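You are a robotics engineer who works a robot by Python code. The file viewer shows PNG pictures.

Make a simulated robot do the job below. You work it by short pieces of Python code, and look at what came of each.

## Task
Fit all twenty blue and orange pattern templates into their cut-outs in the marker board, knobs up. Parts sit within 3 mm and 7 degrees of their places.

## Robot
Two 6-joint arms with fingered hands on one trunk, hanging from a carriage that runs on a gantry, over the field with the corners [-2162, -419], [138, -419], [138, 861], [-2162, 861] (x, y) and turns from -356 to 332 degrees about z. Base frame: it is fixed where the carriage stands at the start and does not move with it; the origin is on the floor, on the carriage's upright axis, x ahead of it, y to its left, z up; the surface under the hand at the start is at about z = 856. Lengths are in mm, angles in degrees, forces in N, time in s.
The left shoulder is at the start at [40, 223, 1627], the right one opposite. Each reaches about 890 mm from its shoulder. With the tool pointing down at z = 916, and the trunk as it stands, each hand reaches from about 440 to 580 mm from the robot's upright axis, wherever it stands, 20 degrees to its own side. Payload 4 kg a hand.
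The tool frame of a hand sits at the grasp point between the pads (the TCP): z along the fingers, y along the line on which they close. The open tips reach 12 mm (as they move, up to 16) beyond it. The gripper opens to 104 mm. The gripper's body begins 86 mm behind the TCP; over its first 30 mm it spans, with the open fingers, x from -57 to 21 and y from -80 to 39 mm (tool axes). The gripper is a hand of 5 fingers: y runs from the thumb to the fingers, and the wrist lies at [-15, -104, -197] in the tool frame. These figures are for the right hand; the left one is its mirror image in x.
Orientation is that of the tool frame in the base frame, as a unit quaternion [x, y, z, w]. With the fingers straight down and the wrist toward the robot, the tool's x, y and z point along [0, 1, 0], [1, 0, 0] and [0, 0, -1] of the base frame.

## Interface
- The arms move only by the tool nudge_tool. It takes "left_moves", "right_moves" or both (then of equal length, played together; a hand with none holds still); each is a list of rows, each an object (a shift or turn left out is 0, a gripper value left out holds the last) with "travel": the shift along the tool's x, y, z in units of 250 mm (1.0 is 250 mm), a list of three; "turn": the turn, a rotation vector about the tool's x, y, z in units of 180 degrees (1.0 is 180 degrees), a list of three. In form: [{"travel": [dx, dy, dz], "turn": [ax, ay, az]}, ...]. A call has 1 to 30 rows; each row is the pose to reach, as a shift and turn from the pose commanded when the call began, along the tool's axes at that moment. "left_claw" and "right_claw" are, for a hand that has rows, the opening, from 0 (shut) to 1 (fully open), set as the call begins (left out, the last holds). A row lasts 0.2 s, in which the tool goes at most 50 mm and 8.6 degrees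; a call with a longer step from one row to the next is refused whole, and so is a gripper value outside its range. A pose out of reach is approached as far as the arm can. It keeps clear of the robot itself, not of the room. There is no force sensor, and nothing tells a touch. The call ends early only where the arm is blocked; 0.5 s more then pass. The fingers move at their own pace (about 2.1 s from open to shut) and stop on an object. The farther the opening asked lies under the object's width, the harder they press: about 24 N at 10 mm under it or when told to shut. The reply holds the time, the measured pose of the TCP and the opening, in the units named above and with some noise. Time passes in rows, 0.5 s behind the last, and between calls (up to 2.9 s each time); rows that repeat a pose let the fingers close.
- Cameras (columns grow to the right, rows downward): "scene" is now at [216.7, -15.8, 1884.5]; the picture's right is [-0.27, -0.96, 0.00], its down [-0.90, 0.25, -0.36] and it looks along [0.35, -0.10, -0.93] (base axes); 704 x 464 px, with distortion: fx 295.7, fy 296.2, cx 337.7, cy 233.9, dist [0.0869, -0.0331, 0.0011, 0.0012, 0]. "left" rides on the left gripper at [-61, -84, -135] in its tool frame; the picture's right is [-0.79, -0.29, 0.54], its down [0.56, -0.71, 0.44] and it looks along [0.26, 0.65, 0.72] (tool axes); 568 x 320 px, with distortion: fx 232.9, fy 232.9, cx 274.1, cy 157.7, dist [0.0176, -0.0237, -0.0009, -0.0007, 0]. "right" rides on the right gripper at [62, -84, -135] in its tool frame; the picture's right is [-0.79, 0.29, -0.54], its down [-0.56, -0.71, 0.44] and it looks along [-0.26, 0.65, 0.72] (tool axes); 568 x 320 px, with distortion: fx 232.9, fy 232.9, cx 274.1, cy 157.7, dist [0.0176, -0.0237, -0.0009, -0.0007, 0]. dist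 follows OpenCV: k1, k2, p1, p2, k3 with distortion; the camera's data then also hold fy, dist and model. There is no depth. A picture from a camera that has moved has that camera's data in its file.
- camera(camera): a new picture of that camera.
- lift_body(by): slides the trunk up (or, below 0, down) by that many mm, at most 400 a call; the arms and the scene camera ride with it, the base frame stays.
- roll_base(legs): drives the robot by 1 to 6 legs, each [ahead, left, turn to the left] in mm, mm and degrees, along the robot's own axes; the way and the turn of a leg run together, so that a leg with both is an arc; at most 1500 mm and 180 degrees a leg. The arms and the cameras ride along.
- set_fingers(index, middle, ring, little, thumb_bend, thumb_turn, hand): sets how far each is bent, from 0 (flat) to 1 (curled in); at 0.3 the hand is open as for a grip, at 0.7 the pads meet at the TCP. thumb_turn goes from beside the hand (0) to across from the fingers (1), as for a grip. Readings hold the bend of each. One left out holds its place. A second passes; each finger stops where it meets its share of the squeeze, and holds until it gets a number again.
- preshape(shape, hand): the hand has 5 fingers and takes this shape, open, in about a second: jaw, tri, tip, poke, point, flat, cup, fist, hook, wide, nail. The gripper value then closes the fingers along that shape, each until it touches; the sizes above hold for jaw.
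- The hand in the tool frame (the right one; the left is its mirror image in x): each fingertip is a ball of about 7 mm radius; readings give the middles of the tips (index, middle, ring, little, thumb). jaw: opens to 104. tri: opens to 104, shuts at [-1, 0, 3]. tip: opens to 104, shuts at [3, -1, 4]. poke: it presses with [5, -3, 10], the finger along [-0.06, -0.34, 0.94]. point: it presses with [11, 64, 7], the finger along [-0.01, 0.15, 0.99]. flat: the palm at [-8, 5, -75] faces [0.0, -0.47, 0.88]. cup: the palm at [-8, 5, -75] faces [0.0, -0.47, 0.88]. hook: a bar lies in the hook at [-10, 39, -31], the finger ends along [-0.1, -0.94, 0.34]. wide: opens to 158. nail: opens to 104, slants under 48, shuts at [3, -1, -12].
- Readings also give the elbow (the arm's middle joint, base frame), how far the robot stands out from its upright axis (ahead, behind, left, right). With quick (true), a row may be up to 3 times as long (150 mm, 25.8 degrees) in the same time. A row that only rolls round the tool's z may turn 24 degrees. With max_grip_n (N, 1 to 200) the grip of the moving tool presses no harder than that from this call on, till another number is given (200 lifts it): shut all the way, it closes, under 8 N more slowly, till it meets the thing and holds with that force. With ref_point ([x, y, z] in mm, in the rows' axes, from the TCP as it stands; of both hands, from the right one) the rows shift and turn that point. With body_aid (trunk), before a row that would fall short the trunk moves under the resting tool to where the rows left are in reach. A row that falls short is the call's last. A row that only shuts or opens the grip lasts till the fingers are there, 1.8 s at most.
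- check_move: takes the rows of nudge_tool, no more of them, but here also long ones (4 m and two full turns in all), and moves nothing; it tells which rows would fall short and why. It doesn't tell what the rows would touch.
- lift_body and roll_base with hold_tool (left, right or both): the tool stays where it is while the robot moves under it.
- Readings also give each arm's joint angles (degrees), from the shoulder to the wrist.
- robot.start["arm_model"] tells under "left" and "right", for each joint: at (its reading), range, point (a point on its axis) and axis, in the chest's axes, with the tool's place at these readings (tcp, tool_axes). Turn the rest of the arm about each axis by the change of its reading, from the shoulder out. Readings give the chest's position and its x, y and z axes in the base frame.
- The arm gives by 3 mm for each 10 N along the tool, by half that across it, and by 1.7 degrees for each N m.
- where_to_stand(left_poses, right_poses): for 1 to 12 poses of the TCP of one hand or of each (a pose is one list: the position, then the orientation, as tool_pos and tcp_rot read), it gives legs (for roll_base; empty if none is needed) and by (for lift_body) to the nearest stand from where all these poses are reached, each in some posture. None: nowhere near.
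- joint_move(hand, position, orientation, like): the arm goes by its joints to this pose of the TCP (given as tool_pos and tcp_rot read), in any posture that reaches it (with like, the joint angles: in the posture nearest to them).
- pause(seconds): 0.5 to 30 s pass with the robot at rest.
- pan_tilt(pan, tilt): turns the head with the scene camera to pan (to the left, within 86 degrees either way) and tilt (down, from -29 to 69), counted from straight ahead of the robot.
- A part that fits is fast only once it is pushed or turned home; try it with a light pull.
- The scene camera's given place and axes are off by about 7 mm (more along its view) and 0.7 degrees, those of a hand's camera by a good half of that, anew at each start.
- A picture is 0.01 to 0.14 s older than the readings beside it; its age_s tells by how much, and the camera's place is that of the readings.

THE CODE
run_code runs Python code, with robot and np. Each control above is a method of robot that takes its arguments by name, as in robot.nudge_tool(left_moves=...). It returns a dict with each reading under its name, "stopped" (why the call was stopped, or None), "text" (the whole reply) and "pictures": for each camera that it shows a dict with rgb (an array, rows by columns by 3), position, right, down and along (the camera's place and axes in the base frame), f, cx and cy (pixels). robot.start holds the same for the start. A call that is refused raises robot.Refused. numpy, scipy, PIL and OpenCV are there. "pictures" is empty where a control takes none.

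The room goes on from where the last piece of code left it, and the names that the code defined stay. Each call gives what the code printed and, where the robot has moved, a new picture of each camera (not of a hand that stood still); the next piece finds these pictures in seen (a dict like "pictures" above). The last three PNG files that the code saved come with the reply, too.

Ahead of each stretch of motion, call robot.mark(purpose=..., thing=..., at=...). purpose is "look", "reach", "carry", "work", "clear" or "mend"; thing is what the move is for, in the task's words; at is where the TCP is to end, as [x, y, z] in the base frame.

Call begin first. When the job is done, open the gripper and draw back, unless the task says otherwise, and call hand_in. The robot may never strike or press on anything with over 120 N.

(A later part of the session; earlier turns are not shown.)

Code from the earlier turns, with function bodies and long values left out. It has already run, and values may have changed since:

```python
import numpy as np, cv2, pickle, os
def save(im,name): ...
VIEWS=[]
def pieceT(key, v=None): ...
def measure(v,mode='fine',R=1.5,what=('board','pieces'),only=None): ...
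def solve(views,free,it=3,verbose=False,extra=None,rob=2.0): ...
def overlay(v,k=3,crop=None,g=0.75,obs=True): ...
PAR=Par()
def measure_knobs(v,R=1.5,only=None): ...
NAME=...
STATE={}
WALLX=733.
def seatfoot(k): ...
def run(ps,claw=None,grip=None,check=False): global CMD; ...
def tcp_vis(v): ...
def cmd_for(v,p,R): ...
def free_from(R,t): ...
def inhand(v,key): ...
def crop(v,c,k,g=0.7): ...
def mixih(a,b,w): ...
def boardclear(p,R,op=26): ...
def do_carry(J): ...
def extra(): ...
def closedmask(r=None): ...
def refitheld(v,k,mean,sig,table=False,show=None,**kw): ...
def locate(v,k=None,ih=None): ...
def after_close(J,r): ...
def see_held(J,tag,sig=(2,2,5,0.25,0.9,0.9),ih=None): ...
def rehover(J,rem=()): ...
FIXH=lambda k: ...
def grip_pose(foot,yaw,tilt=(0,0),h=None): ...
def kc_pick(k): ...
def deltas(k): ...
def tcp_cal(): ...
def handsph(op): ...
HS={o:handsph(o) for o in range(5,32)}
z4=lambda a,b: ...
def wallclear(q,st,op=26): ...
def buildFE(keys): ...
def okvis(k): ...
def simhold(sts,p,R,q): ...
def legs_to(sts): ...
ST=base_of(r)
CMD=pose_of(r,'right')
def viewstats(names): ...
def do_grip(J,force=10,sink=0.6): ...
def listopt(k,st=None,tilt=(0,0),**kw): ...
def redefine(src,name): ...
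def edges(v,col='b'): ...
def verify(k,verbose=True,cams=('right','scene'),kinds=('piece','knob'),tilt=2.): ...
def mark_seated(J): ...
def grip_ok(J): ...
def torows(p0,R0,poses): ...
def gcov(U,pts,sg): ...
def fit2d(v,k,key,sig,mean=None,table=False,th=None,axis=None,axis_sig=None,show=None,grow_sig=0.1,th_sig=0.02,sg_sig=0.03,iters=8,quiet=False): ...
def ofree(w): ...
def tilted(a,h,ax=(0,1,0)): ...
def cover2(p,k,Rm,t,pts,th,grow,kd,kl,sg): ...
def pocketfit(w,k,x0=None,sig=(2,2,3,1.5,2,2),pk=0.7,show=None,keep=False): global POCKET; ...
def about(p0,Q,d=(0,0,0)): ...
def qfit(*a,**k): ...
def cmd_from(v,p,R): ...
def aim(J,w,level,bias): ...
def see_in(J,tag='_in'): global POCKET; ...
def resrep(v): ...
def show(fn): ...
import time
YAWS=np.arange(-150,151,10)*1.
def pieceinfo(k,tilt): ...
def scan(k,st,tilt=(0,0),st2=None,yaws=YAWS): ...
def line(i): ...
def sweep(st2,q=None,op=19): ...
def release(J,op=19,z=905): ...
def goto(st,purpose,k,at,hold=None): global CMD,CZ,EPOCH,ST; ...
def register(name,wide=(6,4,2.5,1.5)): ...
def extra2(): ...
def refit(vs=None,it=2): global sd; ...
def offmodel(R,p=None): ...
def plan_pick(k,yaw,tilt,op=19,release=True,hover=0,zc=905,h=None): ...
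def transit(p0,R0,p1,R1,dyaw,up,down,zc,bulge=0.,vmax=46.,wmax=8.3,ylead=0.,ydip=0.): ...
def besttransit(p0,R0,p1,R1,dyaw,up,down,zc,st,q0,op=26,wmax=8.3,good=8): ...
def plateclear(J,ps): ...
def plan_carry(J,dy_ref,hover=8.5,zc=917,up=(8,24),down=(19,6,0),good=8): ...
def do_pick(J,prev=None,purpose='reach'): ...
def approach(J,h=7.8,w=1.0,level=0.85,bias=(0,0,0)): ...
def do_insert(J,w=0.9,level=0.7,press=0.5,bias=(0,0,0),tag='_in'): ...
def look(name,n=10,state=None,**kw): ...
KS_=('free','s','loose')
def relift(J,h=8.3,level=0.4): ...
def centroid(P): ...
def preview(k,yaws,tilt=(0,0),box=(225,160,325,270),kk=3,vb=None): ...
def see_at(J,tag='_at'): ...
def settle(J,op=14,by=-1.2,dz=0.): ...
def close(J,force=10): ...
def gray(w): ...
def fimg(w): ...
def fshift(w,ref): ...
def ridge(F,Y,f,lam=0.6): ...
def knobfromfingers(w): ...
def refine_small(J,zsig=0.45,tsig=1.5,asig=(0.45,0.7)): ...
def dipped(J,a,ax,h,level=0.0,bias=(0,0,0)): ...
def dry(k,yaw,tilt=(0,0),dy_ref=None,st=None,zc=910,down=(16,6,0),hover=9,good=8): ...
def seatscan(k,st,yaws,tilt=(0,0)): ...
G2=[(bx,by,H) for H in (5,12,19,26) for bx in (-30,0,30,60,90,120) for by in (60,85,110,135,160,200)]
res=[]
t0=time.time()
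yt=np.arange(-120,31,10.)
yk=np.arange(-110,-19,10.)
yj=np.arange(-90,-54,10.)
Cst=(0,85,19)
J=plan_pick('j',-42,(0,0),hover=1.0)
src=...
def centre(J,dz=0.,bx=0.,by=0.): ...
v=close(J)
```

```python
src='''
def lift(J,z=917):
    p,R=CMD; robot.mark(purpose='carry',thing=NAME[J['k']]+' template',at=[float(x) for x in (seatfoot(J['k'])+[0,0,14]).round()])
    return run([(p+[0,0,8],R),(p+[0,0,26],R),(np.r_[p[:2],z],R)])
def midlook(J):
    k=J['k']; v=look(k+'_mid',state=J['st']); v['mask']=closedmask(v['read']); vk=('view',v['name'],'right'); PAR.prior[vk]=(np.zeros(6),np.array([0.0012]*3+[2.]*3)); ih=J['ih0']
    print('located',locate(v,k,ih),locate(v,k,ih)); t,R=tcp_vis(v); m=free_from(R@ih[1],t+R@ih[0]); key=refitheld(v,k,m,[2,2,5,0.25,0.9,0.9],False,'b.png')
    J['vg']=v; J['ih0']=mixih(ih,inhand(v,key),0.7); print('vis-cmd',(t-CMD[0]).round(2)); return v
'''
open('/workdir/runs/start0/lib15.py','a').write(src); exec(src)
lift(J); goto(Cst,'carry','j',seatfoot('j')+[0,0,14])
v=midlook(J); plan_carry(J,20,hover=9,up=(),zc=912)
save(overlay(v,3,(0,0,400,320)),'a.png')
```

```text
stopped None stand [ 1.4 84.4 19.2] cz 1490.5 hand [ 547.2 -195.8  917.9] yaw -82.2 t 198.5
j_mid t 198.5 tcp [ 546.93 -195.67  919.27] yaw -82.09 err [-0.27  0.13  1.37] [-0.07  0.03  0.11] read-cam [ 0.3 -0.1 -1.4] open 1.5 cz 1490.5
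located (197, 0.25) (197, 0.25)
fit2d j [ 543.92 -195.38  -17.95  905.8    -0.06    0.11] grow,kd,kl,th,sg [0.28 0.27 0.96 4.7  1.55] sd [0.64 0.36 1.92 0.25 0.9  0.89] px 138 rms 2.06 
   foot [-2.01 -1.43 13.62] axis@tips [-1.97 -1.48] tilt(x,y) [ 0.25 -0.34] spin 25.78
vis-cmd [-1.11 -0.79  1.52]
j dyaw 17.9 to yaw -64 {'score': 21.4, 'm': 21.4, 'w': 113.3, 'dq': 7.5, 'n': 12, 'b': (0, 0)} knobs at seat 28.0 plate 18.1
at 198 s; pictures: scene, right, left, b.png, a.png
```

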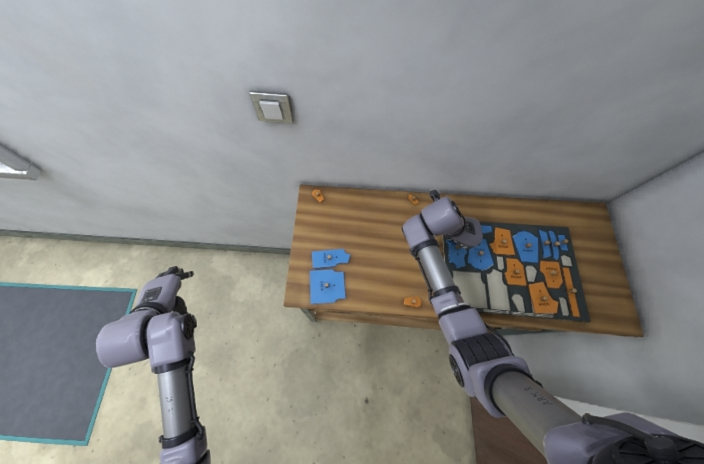

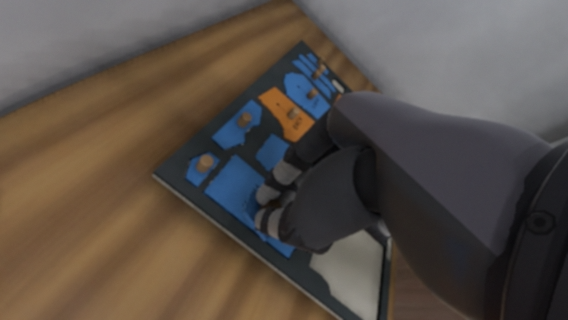

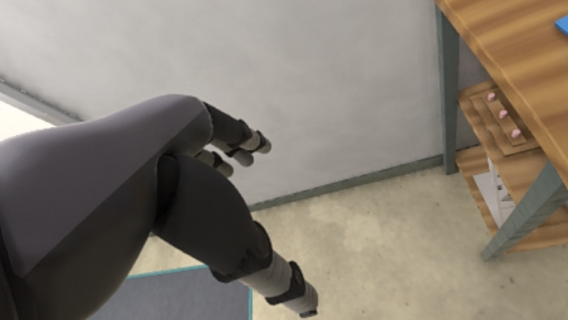

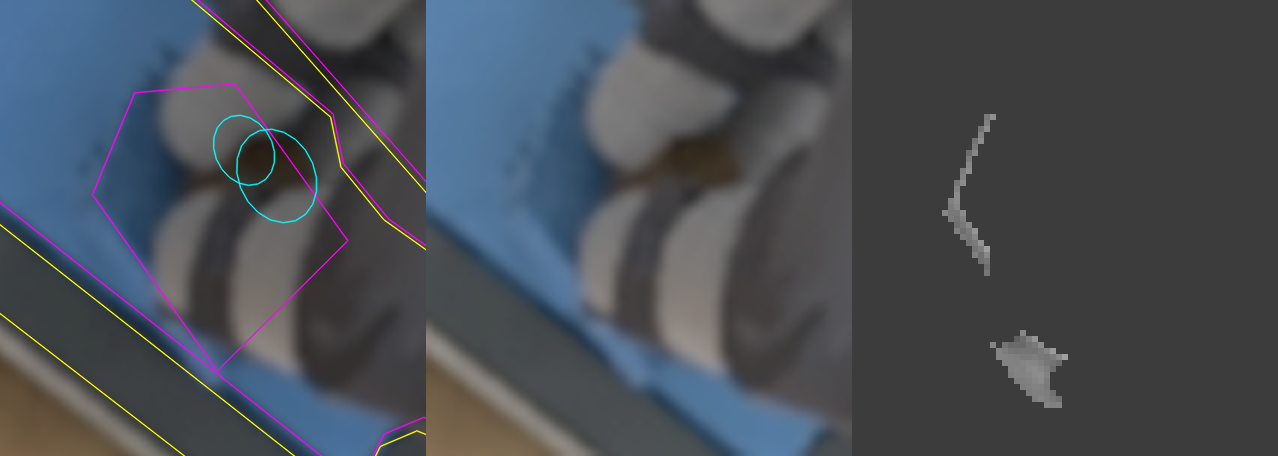

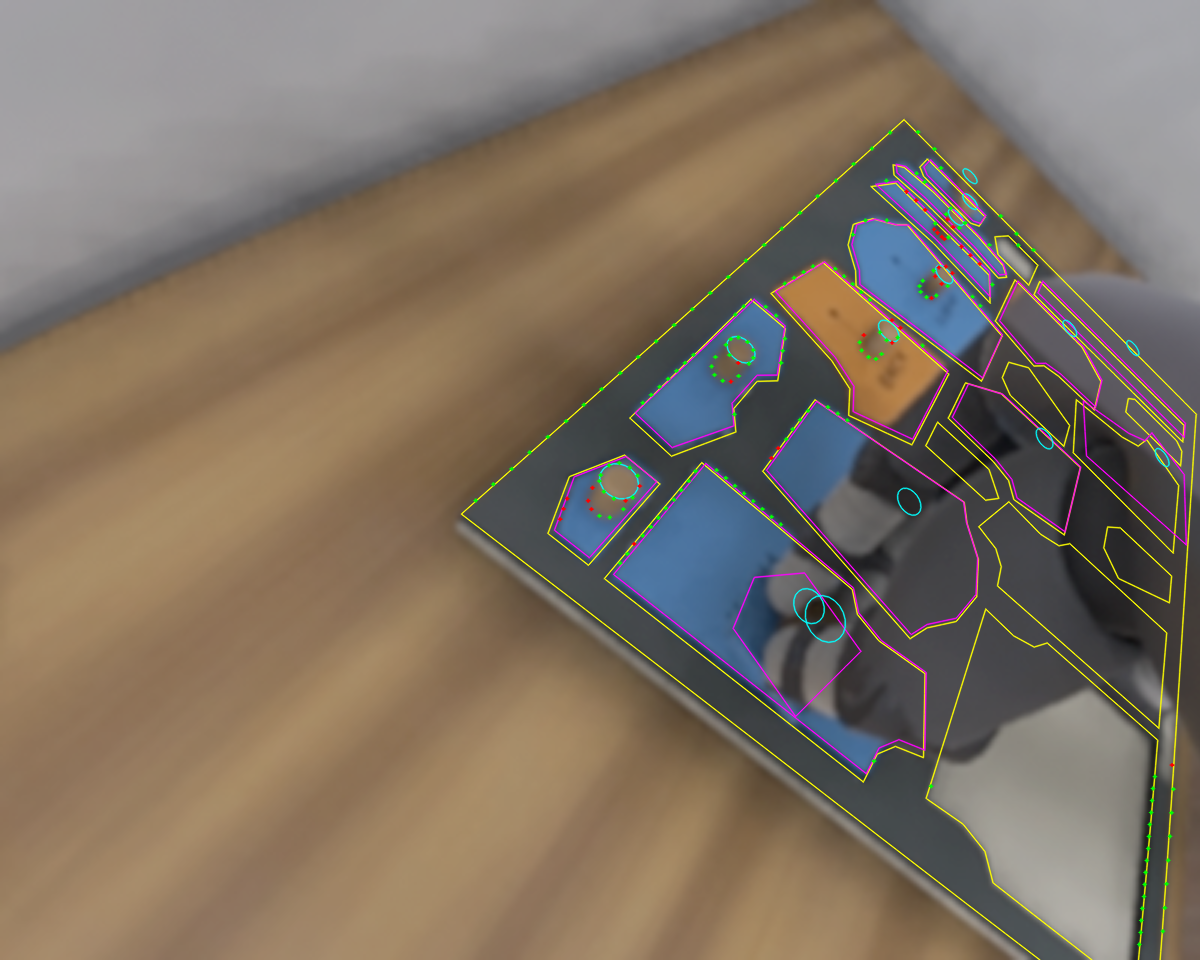

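```python
pocketfit(v,'a',pk=0.3)
v=do_carry(J); rehover(J); refine_small(J)
save(overlay(v,3,(0,0,400,320)),'a.png')
```

```text
j_mid a xy [-0.82 -0.31] spin -0.02 top 2.87 tilt [-0.7  0.5] corners 2.6..3.1 gap 0.38 sd [0.1 0.4 0.5 0.6 1.5 1.8] grow 0.43 rms 4.73 
tips [[5.6, 6.1, 4.8], [-10.1, 6.7, 4.1], [0.3, -11.4, 2.7]]
j_hov t 202.0 tcp [ 520.75 -544.29  883.59] yaw -64.50 err [0.13 0.42 1.92] [-0.02 -0.23 -0.21] read-cam [0.7 0.2 0.7] open 2.1 cz 1490.5
located (327, 0.13)
fit2d j [ 516.86 -544.26    1.41  870.37   -0.09    0.37] grow,kd,kl,th,sg [0.28 0.27 0.86 4.7  1.53] sd [0.17 0.21 0.78 0.25 0.89 0.87] px 554 rms 1.51 
   foot [-2.29 -1.71 13.62] axis@tips [-2.2  -1.75] tilt(x,y) [ 0.55 -0.26] spin 24.16
   was foot [-2.01 -1.43 13.62] axis@tips [-1.97 -1.48] tilt(x,y) [ 0.25 -0.34] spin 25.78
   off seat: xy [-0.46  0.21] spin 1.41 height 9.85 tilt [-0.1  0.4] | vis-cmd [-0.95 -0.2   2.32]
   off seat: xy [-0.46  0.19] spin 1.42 height 9.82 tilt [-0.1  0.4] mad 0.08 zs-zb [1.72738813]
fit2d j [ 516.76 -544.51    1.5   869.98    0.36   -0.11] grow,kd,kl,th,sg [0.31 0.3  0.88 4.7  1.53] sd [0.18 0.29 0.94 0.4  1.41 1.28] px 554 rms 1.56 
   foot [-2.5  -1.54 13.98] axis@tips [-2.51 -1.56] tilt(x,y) [-0.07 -0.07] spin 24.07
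   fingers say [-3.34 -1.18] | off seat: xy [-0.57 -0.05] spin 1.50 height 9.47 tilt [ 0.4 -0.1]
at 202 s; pictures: scene, right, b.png, a.png
```

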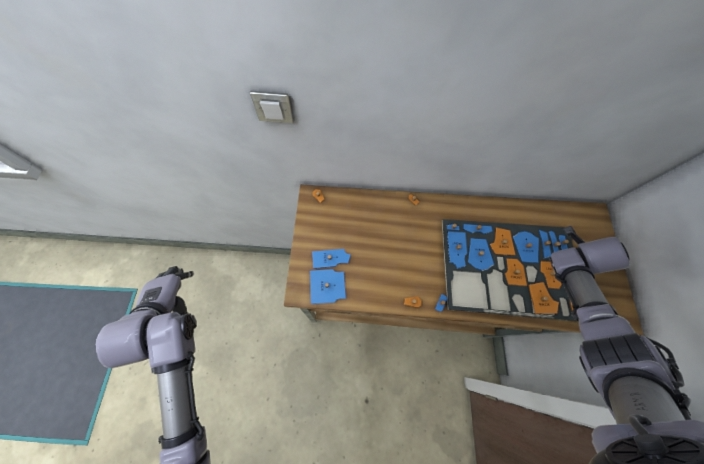

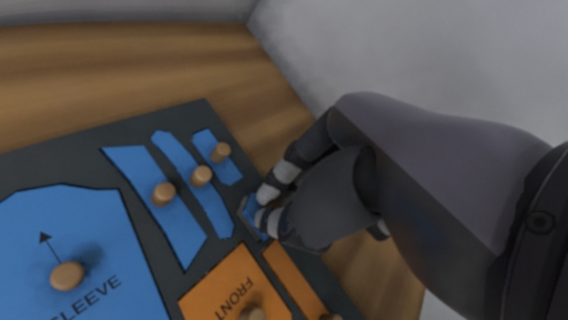

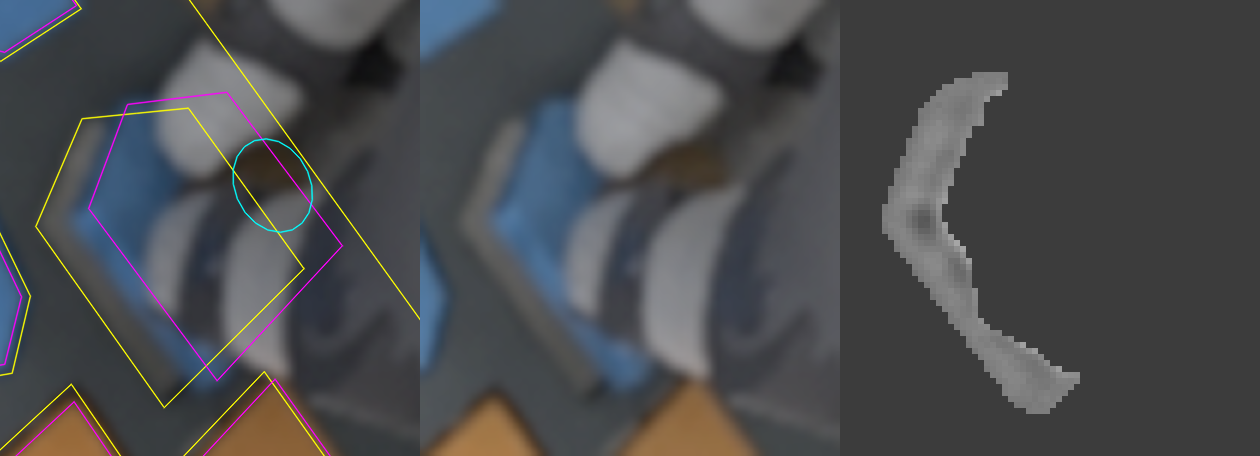

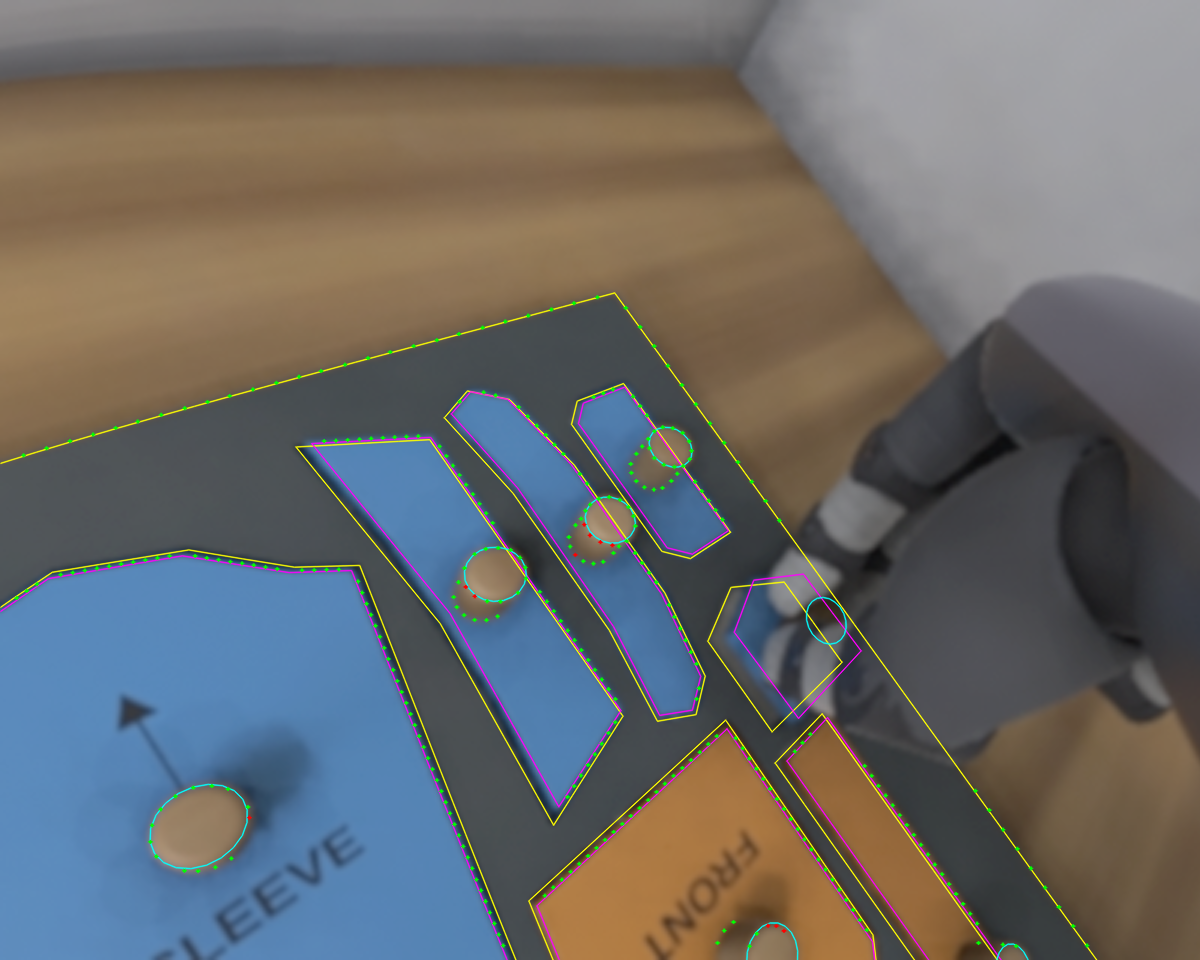

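```python
v=do_insert(J,w=1.0,level=0.3,press=0.2)
save(np.hstack([crop(w_,(215,165,315,255),7,0.6) for w_ in (J['v'],v)]),'a.png')
```

```text
correction [ 0.57 -0.   -9.47] [-0.1   0.04 -1.5 ]
tips [[5.6, 6.1, 4.8], [-10.1, 6.7, 4.1], [0.3, -11.4, 2.7]]
j_in t 203.3 tcp [ 521.14 -544.85  875.22] yaw -65.46 err [-0.05 -0.15  3.21] [-0.05 -0.27  0.34] read-cam [ 1.  -1.  -1.2] open 2.3 cz 1490.5
(334, 0.08) hand over target [ 0.01 -1.23  0.33]
j_in j xy [ 0.23 -0.44] spin 0.17 top 2.42 tilt [ 1.1 -0.7] corners 2.0..2.8 gap 0.72 sd [0.2 0.3 1.1 0.4 1.4 1.4] grow 0.28 rms 0.89 
   foot [-1.97 -2.2  13.62] axis@tips [-2.12 -2.12] tilt(x,y) [-0.91  0.46] spin 24.40
at 203 s; pictures: scene, right, b.png, a.png
```

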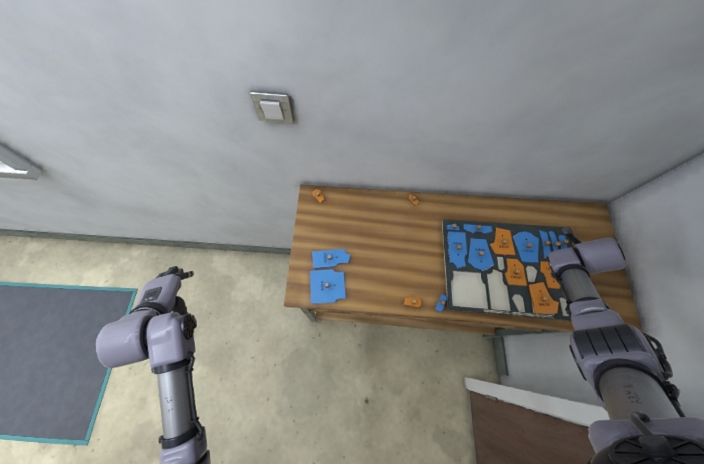

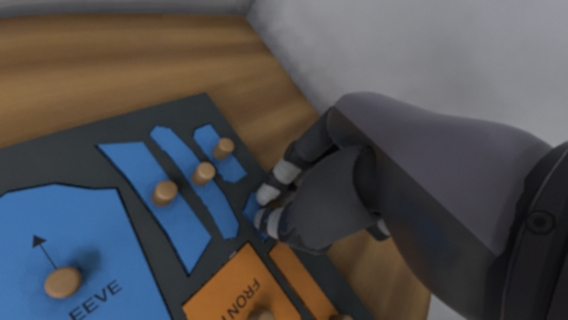

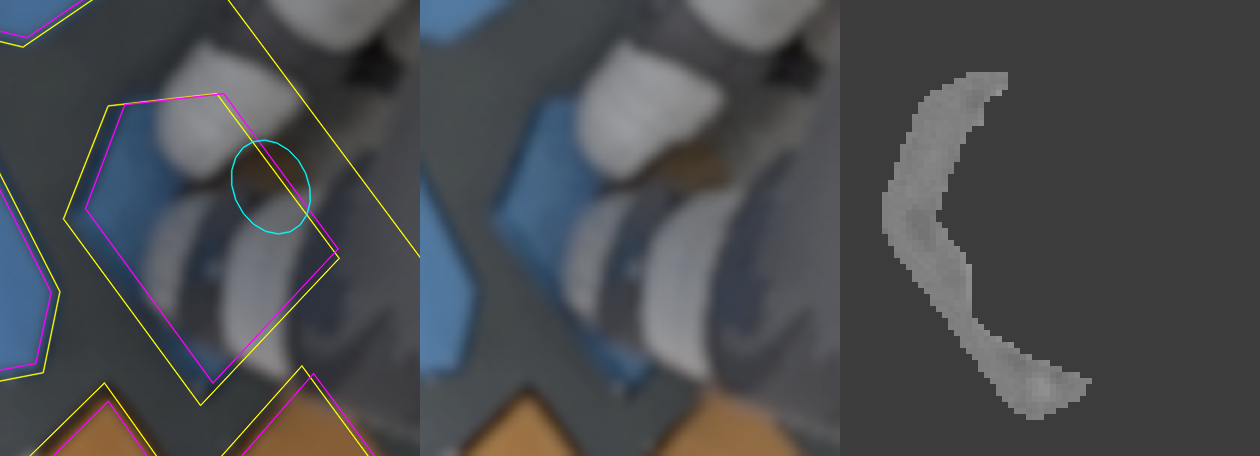

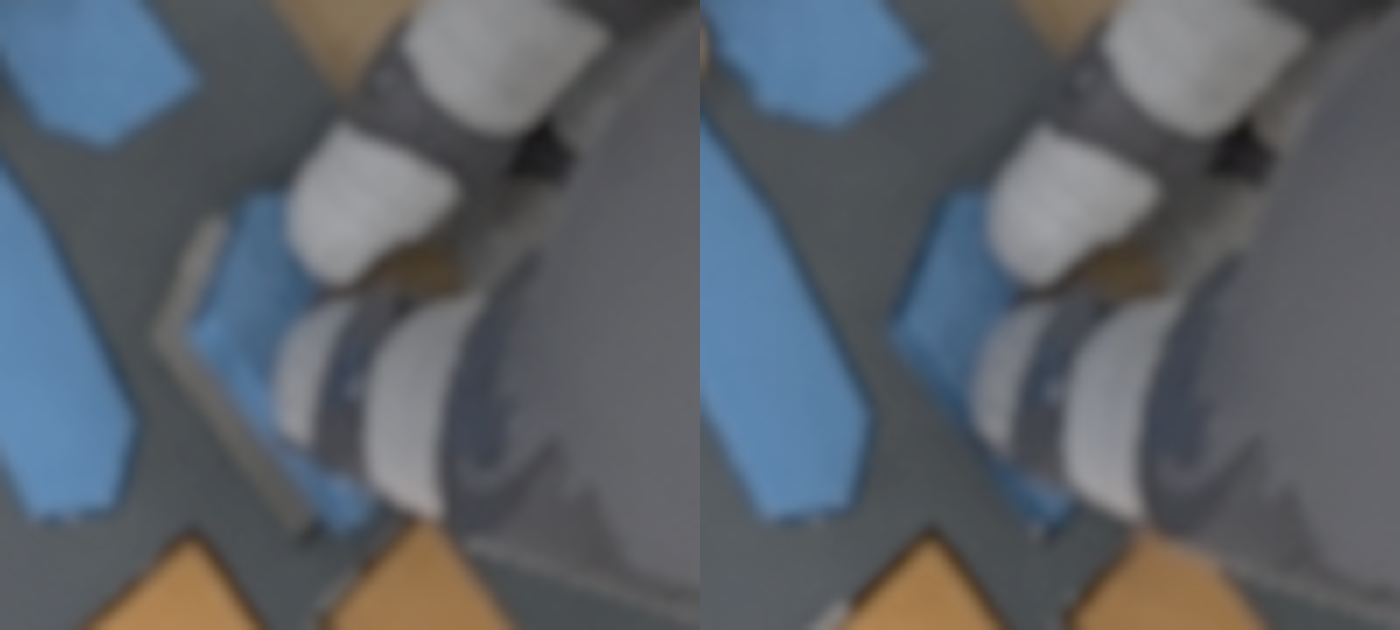

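```python
mark_seated(J)
vs=[w for w in VIEWS if w['state'].get('s')==KS_ and w['cam']=='right' and 'mask' in w]; keep={w['name']:list(w['obs']) for w in vs}
PAR.prior[KS_]=(np.r_[PAR[KS_][:3],PAR['zb'][0]+7,0,0],np.array([3,3,3,0.5,0.3,0.3]))
for RR in (2.5,1.5):
    for w in vs: w['obs']=measure(w,'fine',RR,what=('pieces',),only=['s'])+measure_knobs(w,2,['s'])
    sd_=solve([w for w in vs if w['obs']],lambda kk:kk==KS_,4)
x=PAR[KS_]; print((x[:2]-seatfoot('s')[:2]).round(2),x[2].round(2),(x[3]-PAR['zb']).round(2),x[4:].round(2),sd_[KS_].round(2))
for w in vs: w['obs']=keep[w['name']]
J=plan_pick('s',-88,(0,0),op=20,zc=904,hover=1.0,h=10.4); ps=J['ps']; print([p.round() for p,R in ps])
v=do_pick(J,'j',purpose='mend')
save(overlay(v,3,(0,0,400,320)),'a.png')
```

```text
[0.64 1.09] 5.79 [7.05] [0.17 0.22] [0.12 0.16 0.13 0.1  0.11 0.05]
s orange BACK (2) dyaw -22 {'score': 21.1, 'm': 21.1, 'w': 88.5, 'dq': 10.6, 'n': 11, 'b': (0, 0)} knobs 16.6 board 8.7 vis (0.13, 53) off [-1.3 -0.7  1.9]
[array([ 521., -545.,  872.]), array([ 521., -545.,  882.]), array([ 521., -545.,  896.]), array([ 514., -539.,  902.]), array([ 492., -522.,  904.]), array([ 459., -497.,  904.]), array([ 427., -471.,  904.]), array([ 405., -454.,  905.]), array([ 398., -448.,  905.]), array([ 398., -448.,  889.]), array([ 398., -448.,  881.]), array([ 398., -448.,  879.])]
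s_atx t 207.0 tcp [ 395.81 -448.85  881.39] yaw -87.89 err [-1.95 -0.38  2.08] [0.03 0.1  0.11] read-cam [ 2.8 -0.1 -0.4] open 19.4 cz 1490.5
fit2d s [ 394.25 -449.24    5.99  865.96    0.16    0.17] grow,kd,kl,th,sg [0.38 0.26 0.92 4.7  1.55] sd [0.12 0.16 0.11 0.26 0.1  0.1 ] px 1562 rms 1.16 
(505, 0.15) map moved [0. 0. 0. 0. 0. 0.] fit-map [-0.07  0.04  0.2   0.12] hand off by (tool) [-0.39 -0.38 -0.38] vis-cmd [-1.79 -0.35  1.4 ]
at 207 s; pictures: scene, right, b.png, a.png
```

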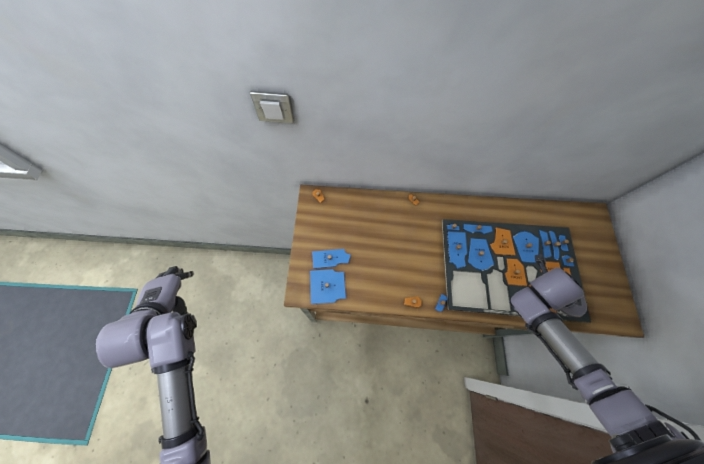

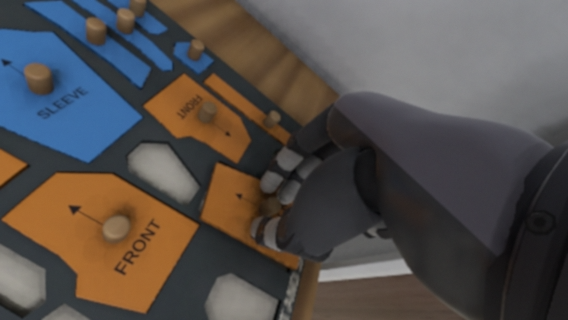

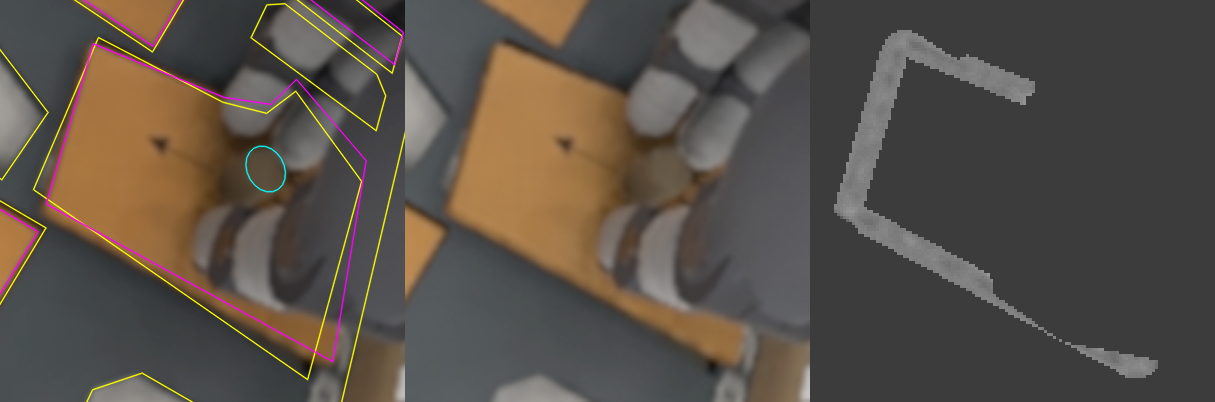

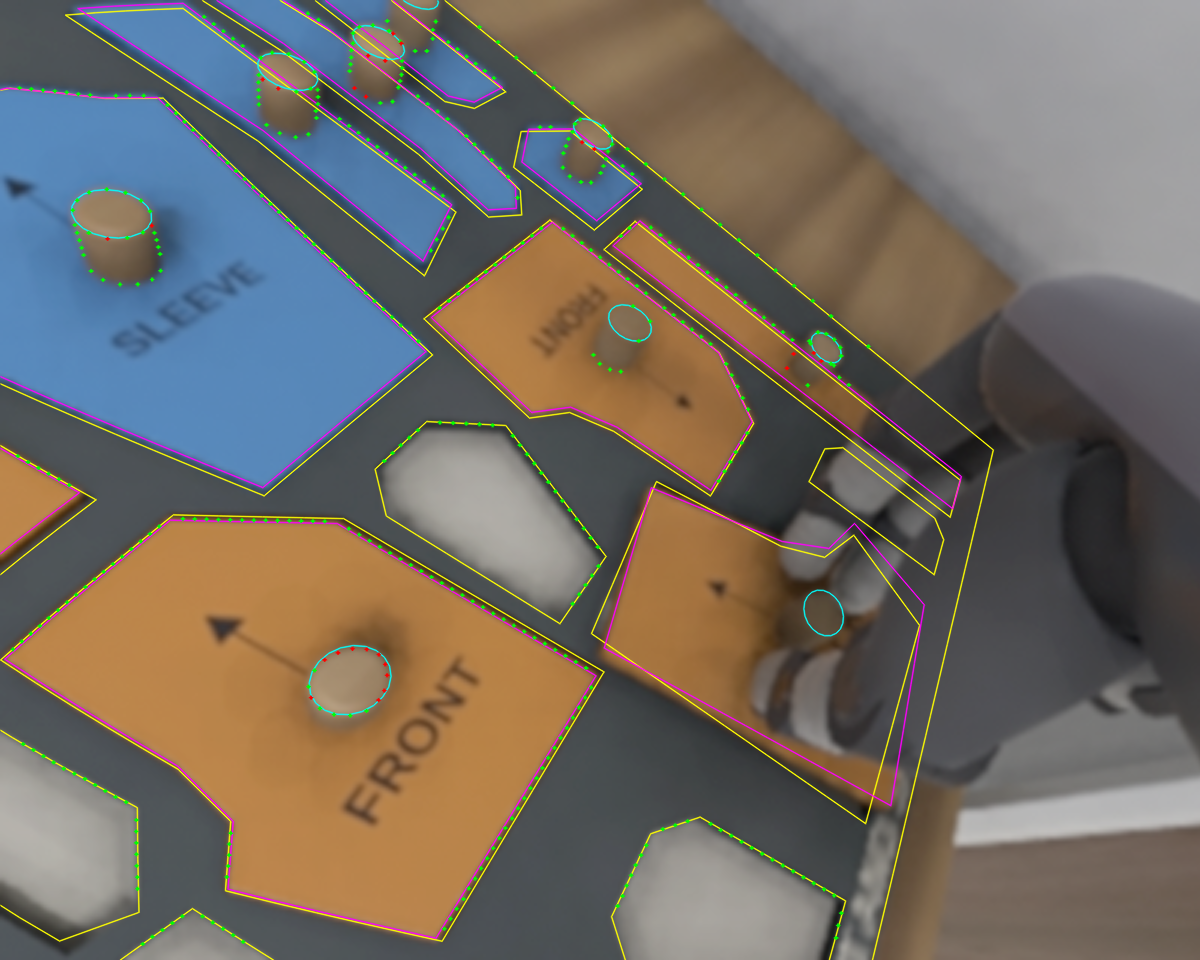

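```python
v=close(J); grip_ok(J)
v=relift(J,h=8.2)
save(overlay(v,3,(0,0,400,320)),'a.png')
```

```text
tips [[6.1, 8.1, 4.6], [-10.3, 9.0, 4.5], [-0.5, -9.7, 2.9]] open 4.1
s_gripx t 208.5 tcp [ 395.88 -449.06  881.63] yaw -87.89 err [-1.88 -0.59  2.32] [-0.02  0.07  0.11] read-cam [ 2.6 -0.  -0.4] open 4.1 cz 1490.5
located (468, 0.12)
held s [ 393.46 -449.03    5.03  866.13    0.63    0.73] sd [0.06 0.1  0.12 0.15 0.25 0.27] n 53 rms 0.23 | scene n 467 mad 0.12 
   foot [-2.47 -0.13 14.74] axis@tips [-2.33 -0.01] tilt(x,y) [0.75 0.66] spin -2.91
fit2d s [ 393.18 -449.3     5.17  865.99    0.95    0.43] grow,kd,kl,th,sg [0.42 0.37 0.88 4.7  1.52] sd [0.1  0.12 0.12 0.18 0.35 0.26] px 2032 rms 2.77 
   foot [-2.76  0.13 14.89] axis@tips [-2.68  0.31] tilt(x,y) [0.43 0.97] spin -3.04
   shift on closing [-1.15 -0.02] spin -0.6 vis-cmd [-1.83 -0.6   1.57]
correction [ 0.53 -1.16 -5.45] [-0.41 -0.1  -5.16]
tips [[6.1, 8.1, 4.6], [-10.3, 9.0, 4.5], [-0.5, -9.7, 2.9]]
s_hovx t 209.5 tcp [ 396.4  -449.    883.23] yaw -93.14 err [-1.89  0.63  1.17] [0.16 0.03 0.03] read-cam [ 1.9 -1.   1. ] open 4.1 cz 1490.5
located (461, 0.13)
fit2d s [ 393.72 -449.73   -0.62  868.63    1.15   -0.09] grow,kd,kl,th,sg [0.39 0.32 0.89 4.7  1.56] sd [0.13 0.14 0.14 0.23 0.41 0.34] px 1928 rms 1.24 
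   foot [-2.47 -0.31 14.72] axis@tips [-2.45 -0.05] tilt(x,y) [0.12 1.39] spin -2.40
   was foot [-2.76  0.13 14.89] axis@tips [-2.68  0.31] tilt(x,y) [0.43 0.97] spin -3.04
   off seat: xy [-0.02  0.57] spin -0.62 height 8.09 tilt [ 1.2 -0.1] | vis-cmd [-2.15 -0.47  1.3 ]
   off seat: xy [-0.02  0.56] spin -0.62 height 8.09 tilt [ 1.2 -0.1] mad 0.12 zs-zb [1.71199475]
at 210 s; pictures: scene, right, b.png, a.png
```

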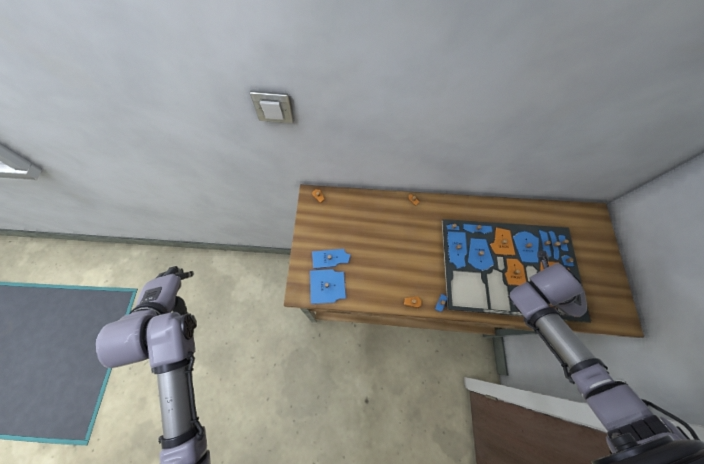

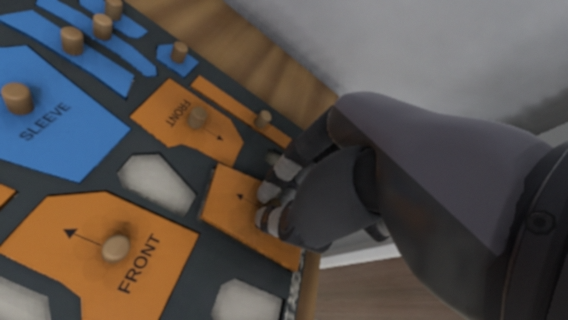

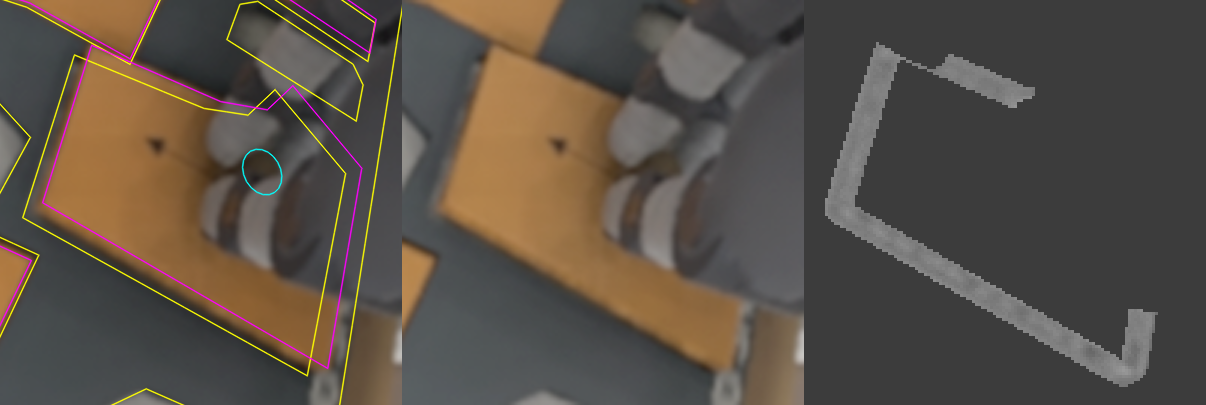

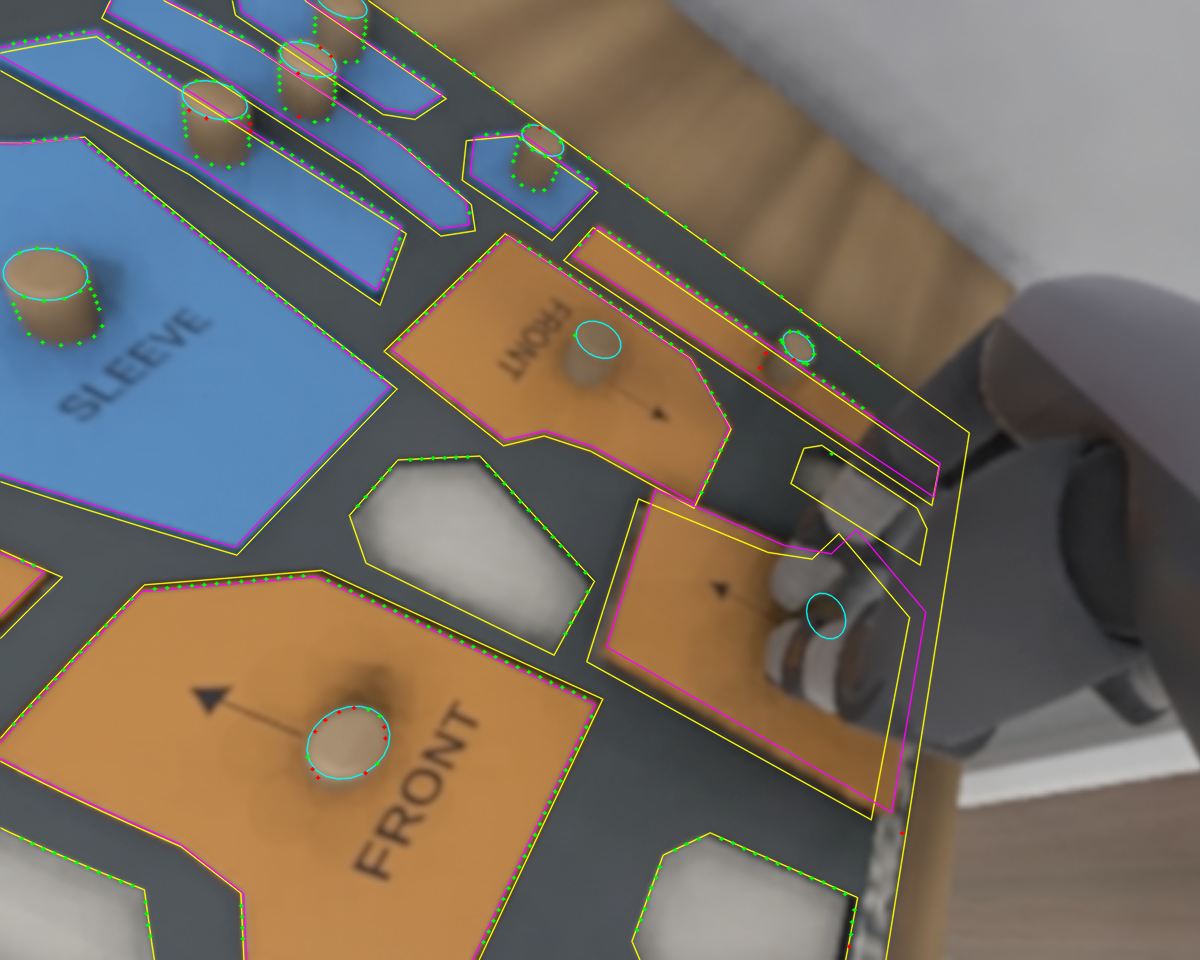

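```python
v=do_insert(J,w=1.0,level=0.7,press=0.2)
save(overlay(v,3,(0,0,400,320)),'a.png')
```

```text
correction [ 0.04 -0.33 -8.09] [-0.81  0.05  0.62]
tips [[6.1, 8.1, 4.6], [-10.3, 9.0, 4.5], [-0.5, -9.7, 2.9]]
s_inx t 210.7 tcp [ 398.14 -449.51  875.17] yaw -92.48 err [-0.18  0.45  1.39] [-0.12 -0.06  0.07] read-cam [ 1.1 -1.4  0.8] open 4.1 cz 1490.5
(456, 0.1) hand over target [0.87 0.14 0.16]
s_inx s xy [ 0.83 -0.36] spin -0.08 top 1.84 tilt [0.4 0.4] corners 1.4..2.3 gap 0.32 sd [0.1 0.2 0.1 0.3 0.6 0.3] grow 0.33 rms 1.09 
   foot [-2.51  0.15 14.76] axis@tips [-2.4   0.45] tilt(x,y) [0.58 1.6 ] spin -2.39
at 211 s; pictures: scene, right, b.png, a.png
```

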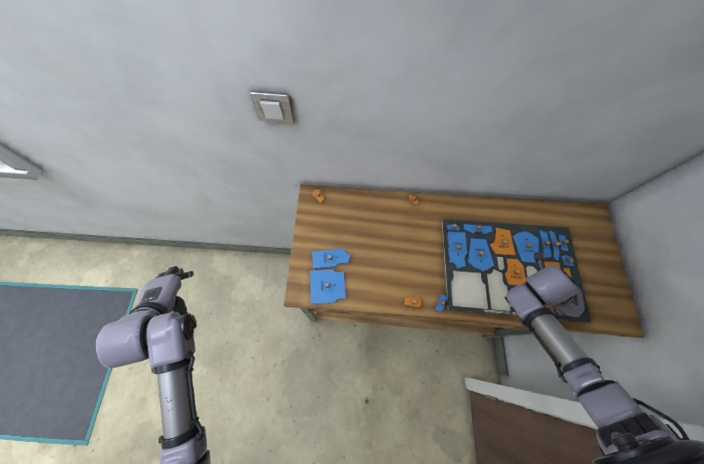

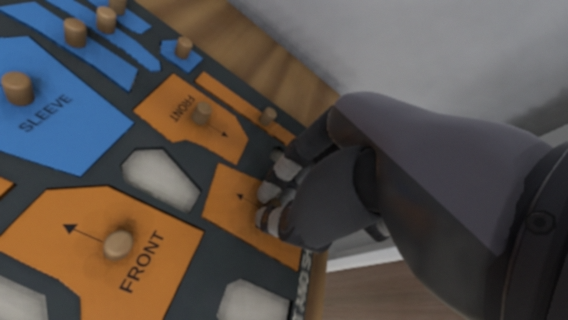

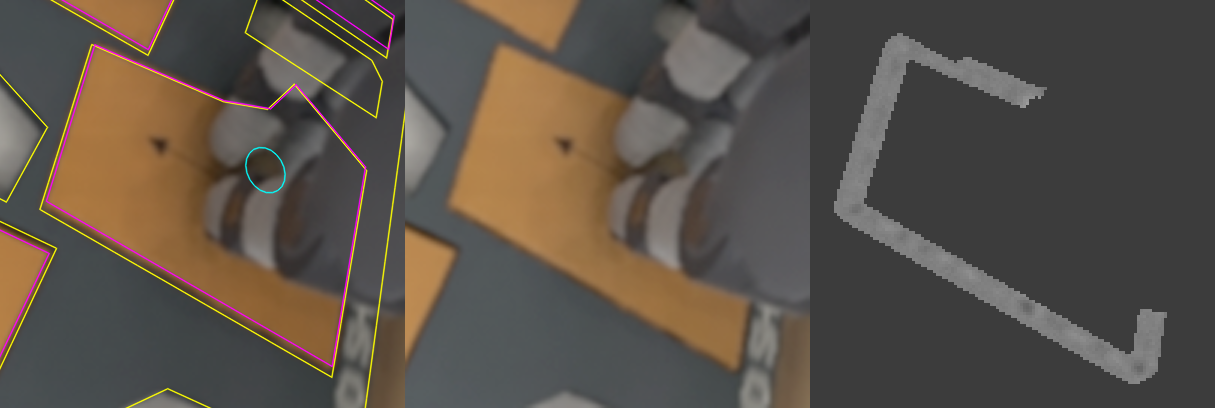

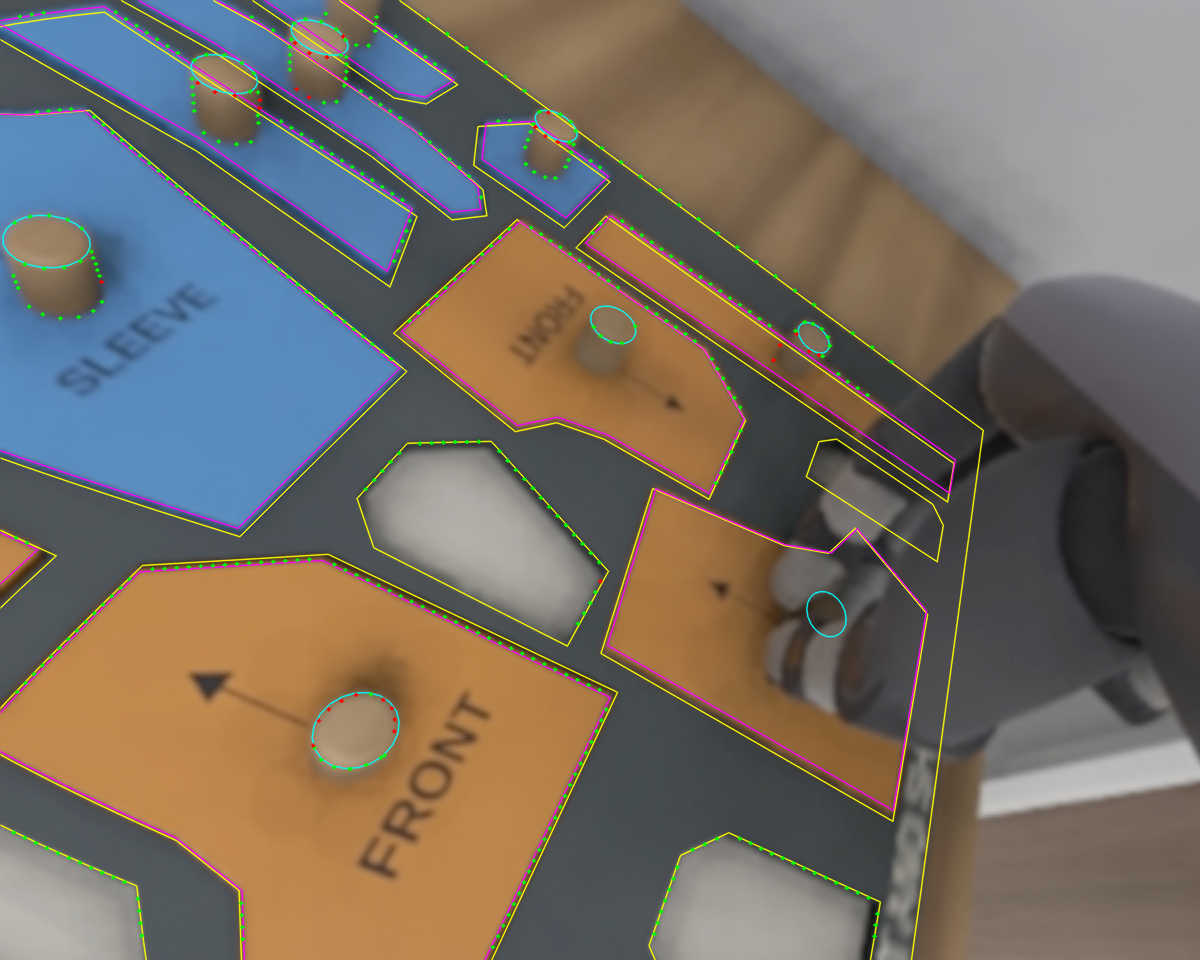

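```python
mark_seated(J)
yy=np.arange(-130,61,5.)
for k in 'tr':
    s,turn=scan(k,ST,yaws=yy); print(k,[(int(y),int(x)) for y,x in zip(yy,s) if x>2])
ft=pieceT(STATE['t'])[1]; print(ft,PAR[STATE['t']])
for y in (-115,-110,-105,-100,-95):
    p,R=grip_pose(ft,y,(0,0),10.6); print(y,round(boardclear(p+R@[0,-1.3,0],R,14),2),end=' '); dry('t',y)
for y in (5,10,15,20): dry('r',y,dy_ref=98)
save(np.vstack([preview('t',[-120,-115,-110,-105,-100,-95]),preview('r',[0,5,10,15,20,30])]),'a.png')
```

```text
t [(-125, 7), (-120, 9), (-115, 12), (-110, 11), (-105, 10), (-100, 9), (-95, 8), (-90, 7), (-85, 7), (-80, 7), (-75, 7), (-70, 8), (-65, 8), (-60, 6)]
r [(-5, 2), (0, 4), (5, 7), (10, 9), (15, 9)]
[ 360.6300527  -168.39967418  854.38240549] [ 360.6300527  -168.39967418  -25.14784188]
-115 -0.69 t -115 -> -90 {'score': 6.4, 'm': 6.4, 'w': 62.3, 'dq': 8.0, 'n': 14, 'b': (0, 0)} knobs 21.3
-110 -0.59 t -110 -> -85 {'score': 9.2, 'm': 9.2, 'w': 58.3, 'dq': 8.2, 'n': 14, 'b': (0, 0)} knobs 19.4
-105 -0.42 t -105 -> -80 {'score': 9.8, 'm': 9.8, 'w': 54.4, 'dq': 8.4, 'n': 14, 'b': (0, 0)} knobs 17.6
-100 -0.17 t -100 -> -75 {'score': 8.9, 'm': 8.9, 'w': 50.6, 'dq': 8.6, 'n': 14, 'b': (0, 0)} knobs 15.9
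-95 0.2 t -95 -> -70 {'score': 8.1, 'm': 8.1, 'w': 46.9, 'dq': 8.8, 'n': 14, 'b': (0, 0)} knobs 14.3
r 5 -> 103 {'score': 6.1, 'm': 6.1, 'w': 21.4, 'dq': 19.5, 'n': 19, 'b': (0, 0)} knobs 28.8
r 10 -> 108 {'score': 9.5, 'm': 9.5, 'w': 24.6, 'dq': 18.1, 'n': 19, 'b': (0, 0)} knobs 28.4
r 15 -> 113 {'score': 13.1, 'm': 13.1, 'w': 27.3, 'dq': 16.8, 'n': 19, 'b': (0, 0)} knobs 28.3
r 20 -> 118 {'score': 16.6, 'm': 16.8, 'w': 30.6, 'dq': 15.4, 'n': 19, 'b': (0, 0)} knobs 28.5
at 211 s; pictures: a.png
```

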